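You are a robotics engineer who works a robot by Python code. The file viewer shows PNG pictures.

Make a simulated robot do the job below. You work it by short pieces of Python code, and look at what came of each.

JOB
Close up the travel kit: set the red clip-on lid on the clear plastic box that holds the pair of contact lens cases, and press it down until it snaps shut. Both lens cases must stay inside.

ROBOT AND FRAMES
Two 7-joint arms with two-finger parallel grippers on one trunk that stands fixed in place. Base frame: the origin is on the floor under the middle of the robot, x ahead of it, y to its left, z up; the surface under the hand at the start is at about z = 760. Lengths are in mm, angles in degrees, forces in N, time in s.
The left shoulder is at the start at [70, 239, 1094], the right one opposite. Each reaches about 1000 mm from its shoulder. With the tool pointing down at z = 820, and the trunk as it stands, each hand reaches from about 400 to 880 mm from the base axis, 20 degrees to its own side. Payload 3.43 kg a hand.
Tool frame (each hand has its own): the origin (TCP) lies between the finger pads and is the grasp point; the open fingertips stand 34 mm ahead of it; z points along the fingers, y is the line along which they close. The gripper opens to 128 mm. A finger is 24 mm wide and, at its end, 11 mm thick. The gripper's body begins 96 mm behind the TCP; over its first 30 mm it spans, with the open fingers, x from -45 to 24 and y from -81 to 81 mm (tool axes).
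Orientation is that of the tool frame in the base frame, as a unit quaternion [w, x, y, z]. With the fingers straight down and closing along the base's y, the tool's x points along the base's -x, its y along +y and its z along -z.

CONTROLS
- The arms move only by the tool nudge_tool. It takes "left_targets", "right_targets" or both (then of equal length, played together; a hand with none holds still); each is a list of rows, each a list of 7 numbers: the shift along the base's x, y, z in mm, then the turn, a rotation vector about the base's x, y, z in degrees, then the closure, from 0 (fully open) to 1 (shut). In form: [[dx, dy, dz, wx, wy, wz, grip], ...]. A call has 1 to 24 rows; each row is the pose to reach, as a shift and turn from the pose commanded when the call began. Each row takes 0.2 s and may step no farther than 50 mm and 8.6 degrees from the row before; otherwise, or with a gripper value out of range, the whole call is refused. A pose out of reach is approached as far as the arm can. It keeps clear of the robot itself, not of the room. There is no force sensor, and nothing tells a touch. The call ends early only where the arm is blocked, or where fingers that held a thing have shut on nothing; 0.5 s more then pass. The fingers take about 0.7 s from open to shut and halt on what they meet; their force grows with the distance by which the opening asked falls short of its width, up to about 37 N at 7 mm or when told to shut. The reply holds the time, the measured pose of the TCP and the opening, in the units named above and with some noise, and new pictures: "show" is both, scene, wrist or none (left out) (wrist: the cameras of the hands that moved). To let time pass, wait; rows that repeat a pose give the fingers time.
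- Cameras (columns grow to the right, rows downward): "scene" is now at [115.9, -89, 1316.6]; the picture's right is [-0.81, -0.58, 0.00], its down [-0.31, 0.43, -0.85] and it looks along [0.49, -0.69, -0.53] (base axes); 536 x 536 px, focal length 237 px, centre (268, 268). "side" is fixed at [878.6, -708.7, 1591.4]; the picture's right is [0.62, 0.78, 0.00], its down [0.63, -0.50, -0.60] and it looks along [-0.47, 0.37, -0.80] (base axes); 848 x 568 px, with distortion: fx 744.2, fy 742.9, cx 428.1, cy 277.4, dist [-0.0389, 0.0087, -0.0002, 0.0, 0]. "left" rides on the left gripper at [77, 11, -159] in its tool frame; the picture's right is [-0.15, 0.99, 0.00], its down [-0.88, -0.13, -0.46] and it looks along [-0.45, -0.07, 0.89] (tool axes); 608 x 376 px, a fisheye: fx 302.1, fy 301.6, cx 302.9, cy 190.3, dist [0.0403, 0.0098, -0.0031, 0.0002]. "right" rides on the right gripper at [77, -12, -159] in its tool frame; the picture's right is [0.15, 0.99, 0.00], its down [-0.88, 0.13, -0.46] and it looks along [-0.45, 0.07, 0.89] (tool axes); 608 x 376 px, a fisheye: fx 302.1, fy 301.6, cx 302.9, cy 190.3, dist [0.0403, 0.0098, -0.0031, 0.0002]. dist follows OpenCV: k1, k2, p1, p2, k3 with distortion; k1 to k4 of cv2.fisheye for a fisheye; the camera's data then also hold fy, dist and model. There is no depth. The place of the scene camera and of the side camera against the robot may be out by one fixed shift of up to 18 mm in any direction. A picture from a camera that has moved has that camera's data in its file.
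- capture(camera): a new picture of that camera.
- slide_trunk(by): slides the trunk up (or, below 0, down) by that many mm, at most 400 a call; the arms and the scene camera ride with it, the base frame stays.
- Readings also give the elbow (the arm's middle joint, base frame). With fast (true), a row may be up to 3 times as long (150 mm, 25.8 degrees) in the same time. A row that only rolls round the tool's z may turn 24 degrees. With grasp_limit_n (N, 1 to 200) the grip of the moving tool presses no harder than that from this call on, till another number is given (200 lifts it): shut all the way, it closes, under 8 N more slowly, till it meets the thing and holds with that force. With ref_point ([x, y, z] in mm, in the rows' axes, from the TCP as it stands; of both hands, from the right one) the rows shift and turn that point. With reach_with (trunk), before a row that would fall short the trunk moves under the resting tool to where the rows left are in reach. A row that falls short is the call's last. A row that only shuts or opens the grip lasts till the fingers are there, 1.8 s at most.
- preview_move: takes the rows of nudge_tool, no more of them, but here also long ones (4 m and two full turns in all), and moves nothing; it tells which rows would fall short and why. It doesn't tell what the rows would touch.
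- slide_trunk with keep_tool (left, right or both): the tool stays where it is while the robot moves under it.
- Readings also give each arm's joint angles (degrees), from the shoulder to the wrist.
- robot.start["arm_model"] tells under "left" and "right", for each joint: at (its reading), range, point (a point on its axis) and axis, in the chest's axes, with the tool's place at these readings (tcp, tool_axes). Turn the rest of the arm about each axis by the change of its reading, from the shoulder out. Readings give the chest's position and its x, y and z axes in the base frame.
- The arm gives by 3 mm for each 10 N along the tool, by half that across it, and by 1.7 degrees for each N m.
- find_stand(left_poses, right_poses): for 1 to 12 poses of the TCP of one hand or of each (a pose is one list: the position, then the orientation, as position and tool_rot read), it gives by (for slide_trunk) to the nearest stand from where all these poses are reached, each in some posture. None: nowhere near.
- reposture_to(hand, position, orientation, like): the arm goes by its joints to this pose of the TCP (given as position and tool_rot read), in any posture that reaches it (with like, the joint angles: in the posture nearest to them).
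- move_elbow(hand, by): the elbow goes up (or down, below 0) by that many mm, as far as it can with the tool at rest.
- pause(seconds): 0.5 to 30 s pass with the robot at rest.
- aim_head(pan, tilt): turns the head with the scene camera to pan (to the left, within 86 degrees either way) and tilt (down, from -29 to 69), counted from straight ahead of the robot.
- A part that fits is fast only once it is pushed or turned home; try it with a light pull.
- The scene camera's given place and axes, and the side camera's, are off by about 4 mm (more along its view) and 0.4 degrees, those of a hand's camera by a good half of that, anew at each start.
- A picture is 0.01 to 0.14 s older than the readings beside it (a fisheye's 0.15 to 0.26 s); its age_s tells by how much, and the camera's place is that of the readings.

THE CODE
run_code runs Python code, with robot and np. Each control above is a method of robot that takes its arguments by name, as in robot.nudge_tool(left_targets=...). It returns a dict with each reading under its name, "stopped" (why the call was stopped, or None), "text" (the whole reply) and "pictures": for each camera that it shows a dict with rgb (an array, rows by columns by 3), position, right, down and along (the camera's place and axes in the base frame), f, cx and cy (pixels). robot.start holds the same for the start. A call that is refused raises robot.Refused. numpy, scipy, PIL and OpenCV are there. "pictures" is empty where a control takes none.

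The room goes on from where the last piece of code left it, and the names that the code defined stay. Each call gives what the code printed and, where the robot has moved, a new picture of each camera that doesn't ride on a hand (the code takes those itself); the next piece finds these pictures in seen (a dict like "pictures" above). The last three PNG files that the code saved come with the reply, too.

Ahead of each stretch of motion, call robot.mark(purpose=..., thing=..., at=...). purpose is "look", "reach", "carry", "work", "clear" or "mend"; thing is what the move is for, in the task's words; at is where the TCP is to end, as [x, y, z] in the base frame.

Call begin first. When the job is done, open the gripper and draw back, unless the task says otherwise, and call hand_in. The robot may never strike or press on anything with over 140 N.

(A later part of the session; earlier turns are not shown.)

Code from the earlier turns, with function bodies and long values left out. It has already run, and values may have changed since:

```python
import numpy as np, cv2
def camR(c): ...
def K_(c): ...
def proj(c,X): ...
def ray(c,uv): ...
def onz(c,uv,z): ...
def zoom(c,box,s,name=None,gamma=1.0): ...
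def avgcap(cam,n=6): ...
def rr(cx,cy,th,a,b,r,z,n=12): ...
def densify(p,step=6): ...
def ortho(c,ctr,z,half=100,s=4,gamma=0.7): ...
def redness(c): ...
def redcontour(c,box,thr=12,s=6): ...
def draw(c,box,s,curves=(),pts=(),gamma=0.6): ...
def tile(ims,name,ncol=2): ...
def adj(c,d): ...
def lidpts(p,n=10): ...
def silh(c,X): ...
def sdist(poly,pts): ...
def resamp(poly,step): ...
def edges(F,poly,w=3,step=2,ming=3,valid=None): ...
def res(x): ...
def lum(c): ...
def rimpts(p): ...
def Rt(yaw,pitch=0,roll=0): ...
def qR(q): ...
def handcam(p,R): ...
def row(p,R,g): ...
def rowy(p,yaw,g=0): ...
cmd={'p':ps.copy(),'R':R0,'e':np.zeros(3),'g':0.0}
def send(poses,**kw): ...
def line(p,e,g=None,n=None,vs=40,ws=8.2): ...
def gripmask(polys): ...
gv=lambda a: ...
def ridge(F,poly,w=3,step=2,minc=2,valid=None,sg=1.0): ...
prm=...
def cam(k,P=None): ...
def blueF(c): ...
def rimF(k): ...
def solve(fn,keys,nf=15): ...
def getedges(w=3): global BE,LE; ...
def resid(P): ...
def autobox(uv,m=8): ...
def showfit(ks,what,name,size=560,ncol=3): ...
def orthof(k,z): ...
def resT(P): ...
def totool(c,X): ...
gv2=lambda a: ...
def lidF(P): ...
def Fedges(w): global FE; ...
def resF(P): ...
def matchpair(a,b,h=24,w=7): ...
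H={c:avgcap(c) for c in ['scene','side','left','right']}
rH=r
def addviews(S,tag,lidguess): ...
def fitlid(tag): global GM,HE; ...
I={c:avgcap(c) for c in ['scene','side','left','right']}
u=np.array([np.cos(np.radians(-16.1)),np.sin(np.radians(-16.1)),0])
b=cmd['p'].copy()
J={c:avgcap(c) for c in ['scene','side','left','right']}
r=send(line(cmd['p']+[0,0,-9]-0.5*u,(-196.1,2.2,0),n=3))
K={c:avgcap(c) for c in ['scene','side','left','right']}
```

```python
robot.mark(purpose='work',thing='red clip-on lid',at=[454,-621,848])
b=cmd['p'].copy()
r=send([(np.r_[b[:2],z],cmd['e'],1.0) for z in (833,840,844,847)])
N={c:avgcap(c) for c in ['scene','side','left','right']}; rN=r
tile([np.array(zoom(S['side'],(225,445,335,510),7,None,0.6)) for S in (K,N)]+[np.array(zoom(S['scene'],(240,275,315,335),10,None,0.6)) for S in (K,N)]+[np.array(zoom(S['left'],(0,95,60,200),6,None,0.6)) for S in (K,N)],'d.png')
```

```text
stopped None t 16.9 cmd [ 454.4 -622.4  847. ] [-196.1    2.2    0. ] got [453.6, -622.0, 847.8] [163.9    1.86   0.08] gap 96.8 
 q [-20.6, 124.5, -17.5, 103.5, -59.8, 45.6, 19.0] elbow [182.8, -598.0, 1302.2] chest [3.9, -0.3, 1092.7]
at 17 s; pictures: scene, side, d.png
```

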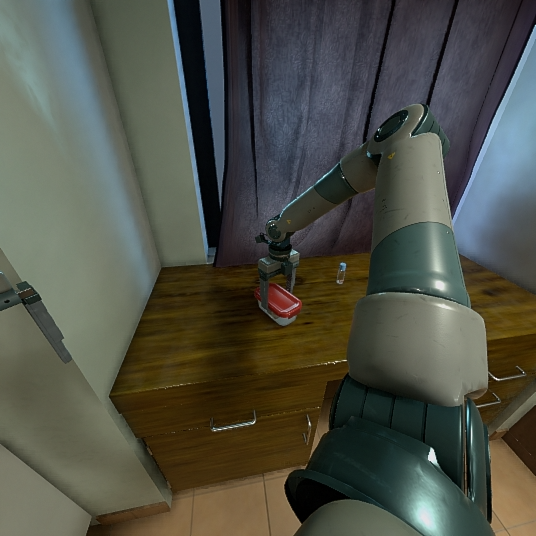

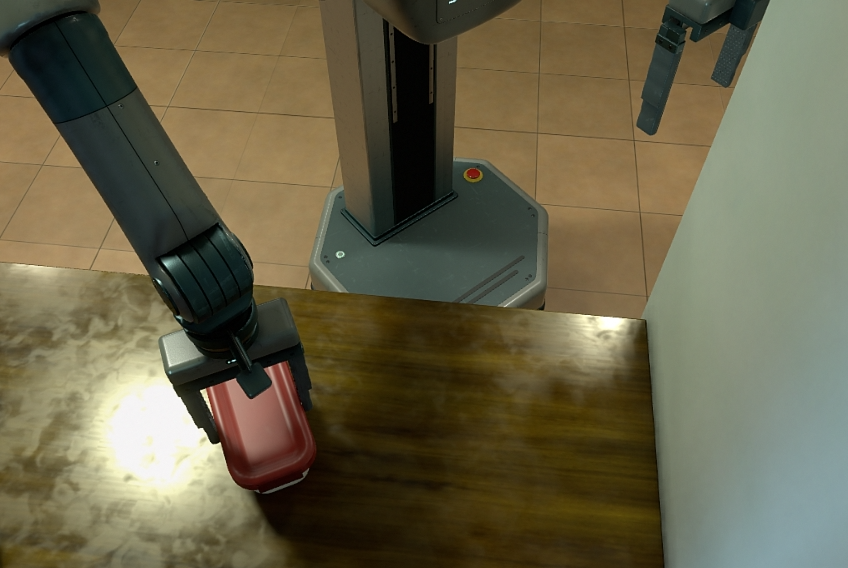

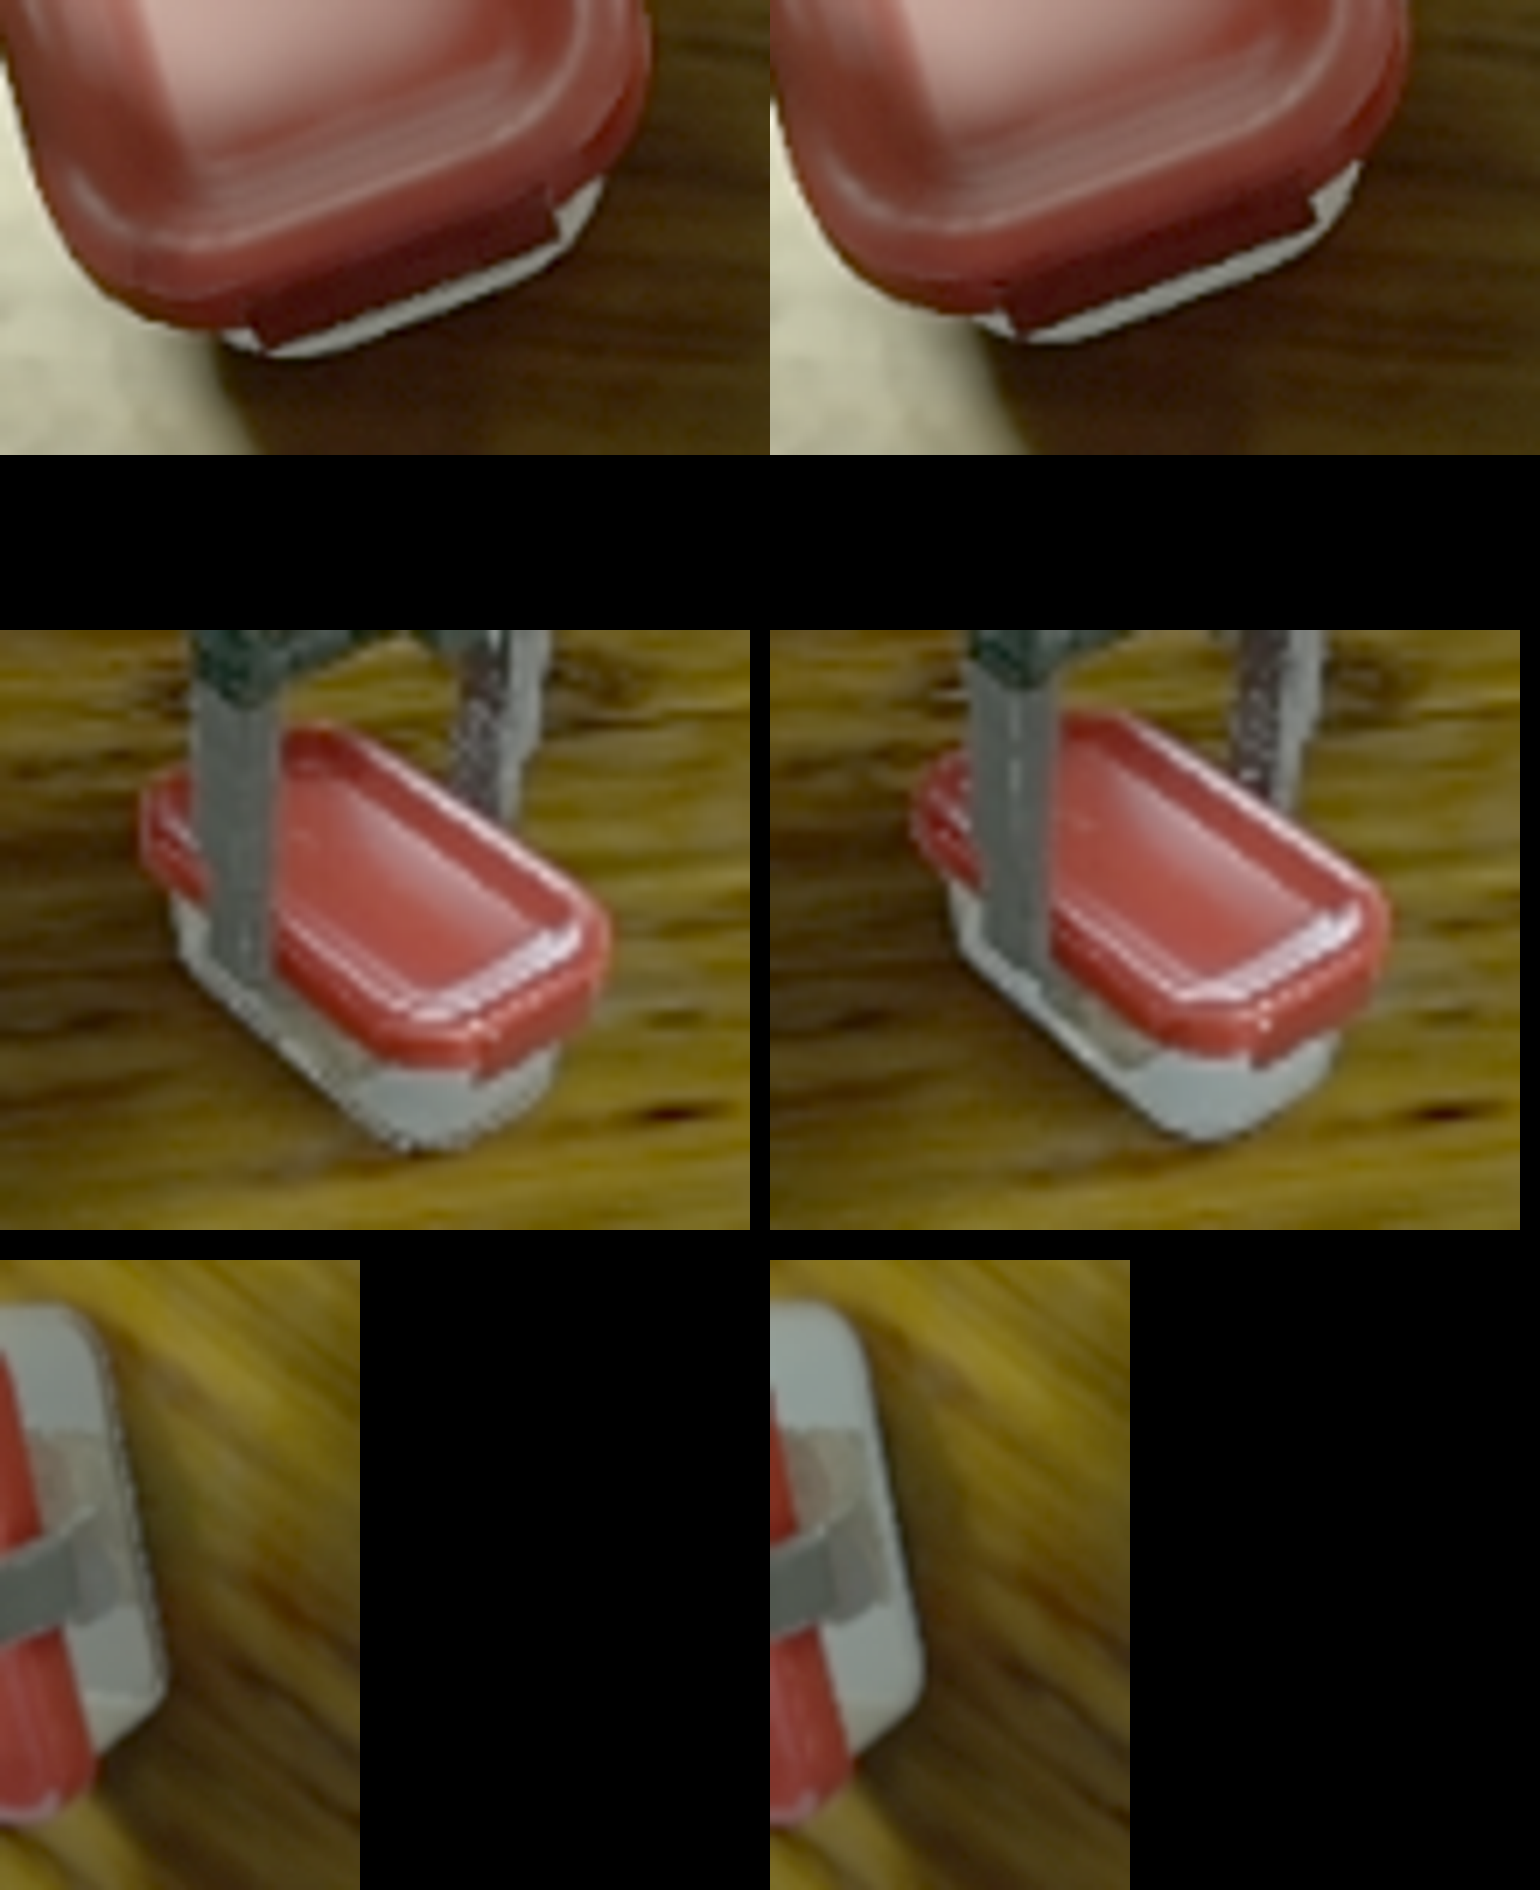

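```python
robot.mark(purpose='carry',thing='clear plastic box with its lid',at=[454,-621,841])
b=cmd['p'].copy()
r=send([(np.r_[b[:2],z],cmd['e'],1.0) for z in (842.5,839)])
robot.mark(purpose='clear',thing='red clip-on lid',at=[440,-590,990])
e=cmd['e'].copy()
r=send([(cmd['p'].copy(),e,0.0)]+[(np.array(p,float),e,0.0) for p in ((b[0],b[1],856),(b[0],b[1],890),(451,-615,930),(444,-600,968),(440,-590,990))])
Q={c:avgcap(c,4) for c in ['scene','side','left','right']}
tile([np.array(zoom(Q['scene'],(240,275,315,335),10,None,0.6)),np.array(zoom(Q['side'],(190,340,340,505),4,None,0.6)),np.array(zoom(Q['left'],(0,95,60,200),6,None,0.6)),Q['right']['rgb']],'d.png')
```

```text
stopped None t 17.7 cmd [ 454.4 -622.4  839. ] [-196.1    2.2    0. ] got [454.3, -621.0, 841.8] [163.9    1.98   0.07] gap 96.8 
 q [-21.5, 124.2, -17.1, 103.4, -60.2, 44.9, 19.2] elbow [184.6, -598.2, 1300.2] chest [3.0, -0.9, 1093.3]
stopped None t 19.7 cmd [ 440. -590.  990.] [-196.1    2.2    0. ] got [439.4, -587.1, 991.8] [163.9    1.95  -0.16] gap 127.7 
 q [-4.1, 132.6, -18.1, 106.7, -51.0, 59.5, 17.1] elbow [121.5, -560.8, 1372.2] chest [3.1, -2.3, 1093.2]
at 20 s; pictures: scene, side, d.png
```

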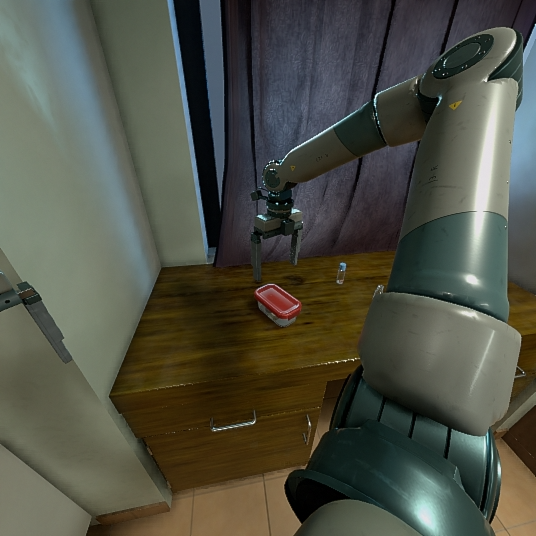

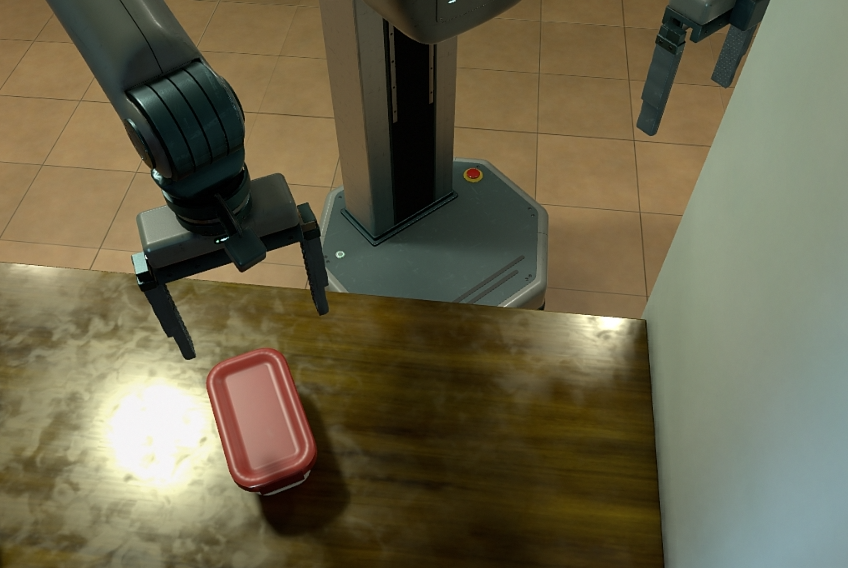

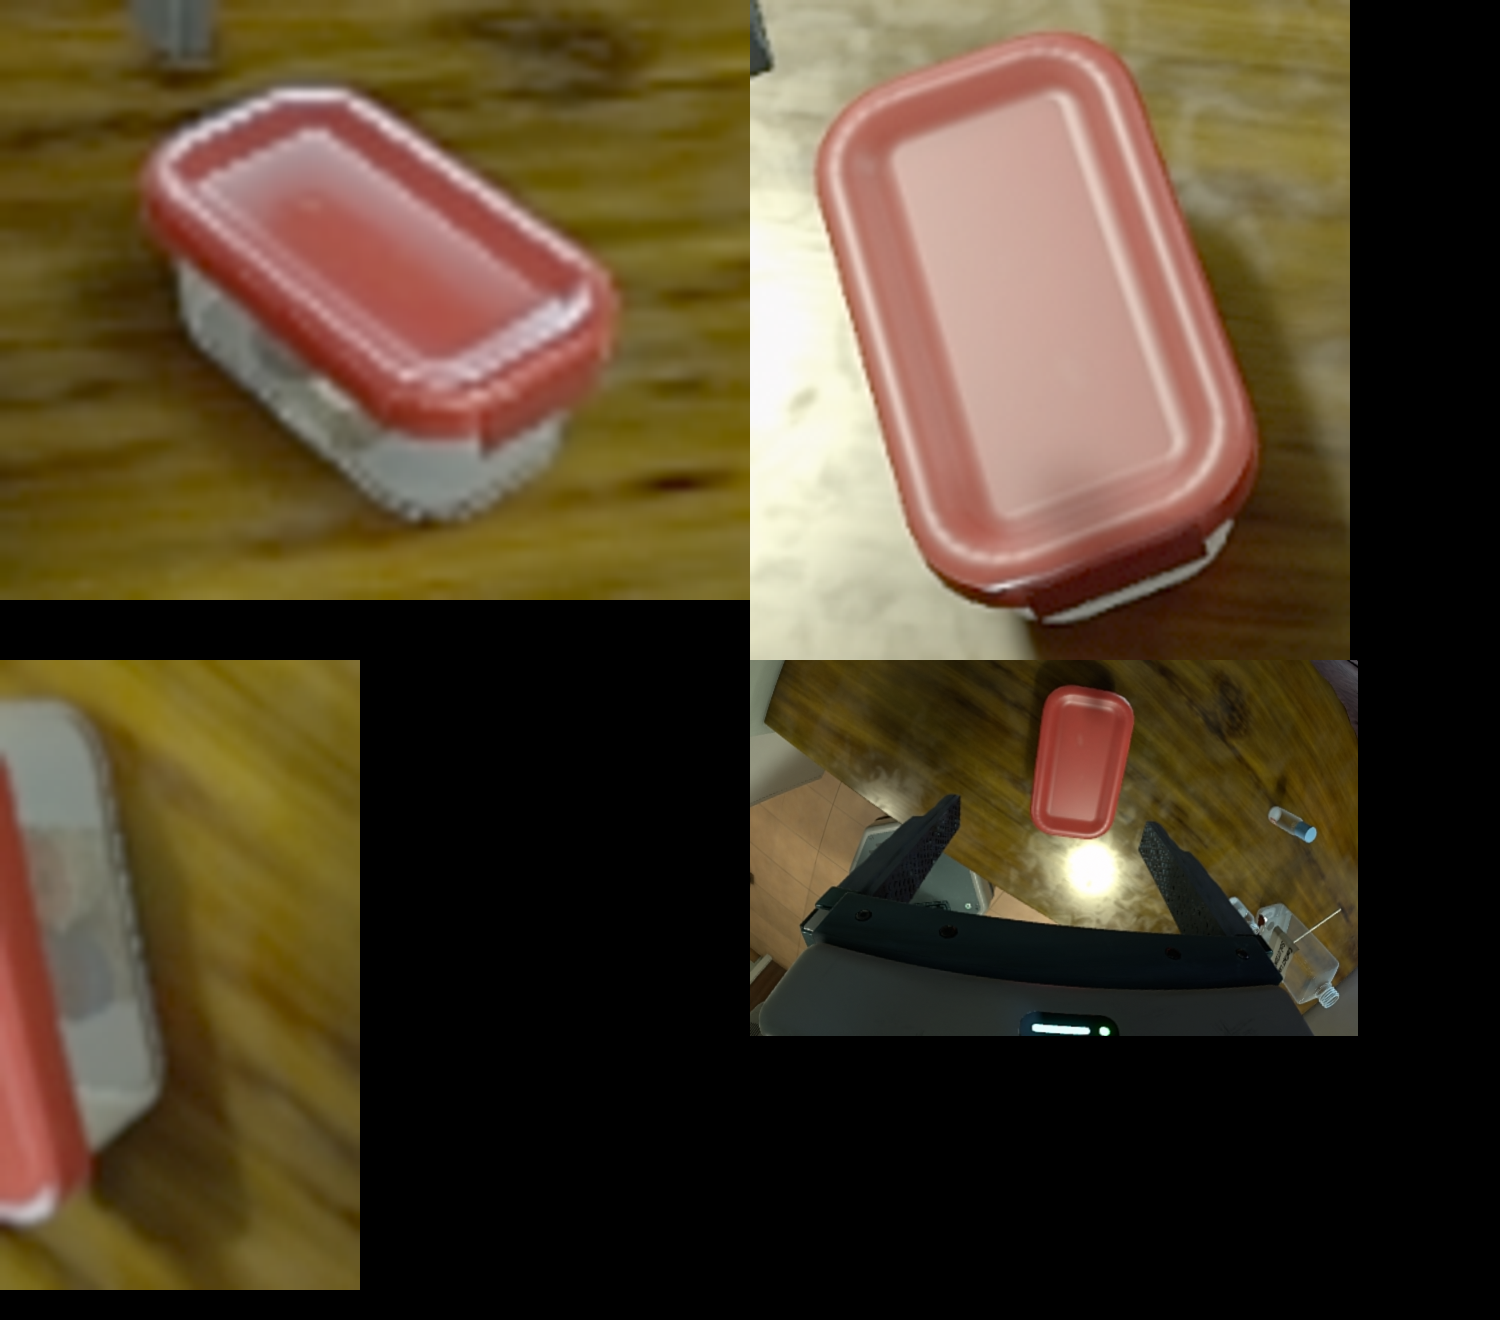

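Request:
hand_in()

```text
Handed in.
```

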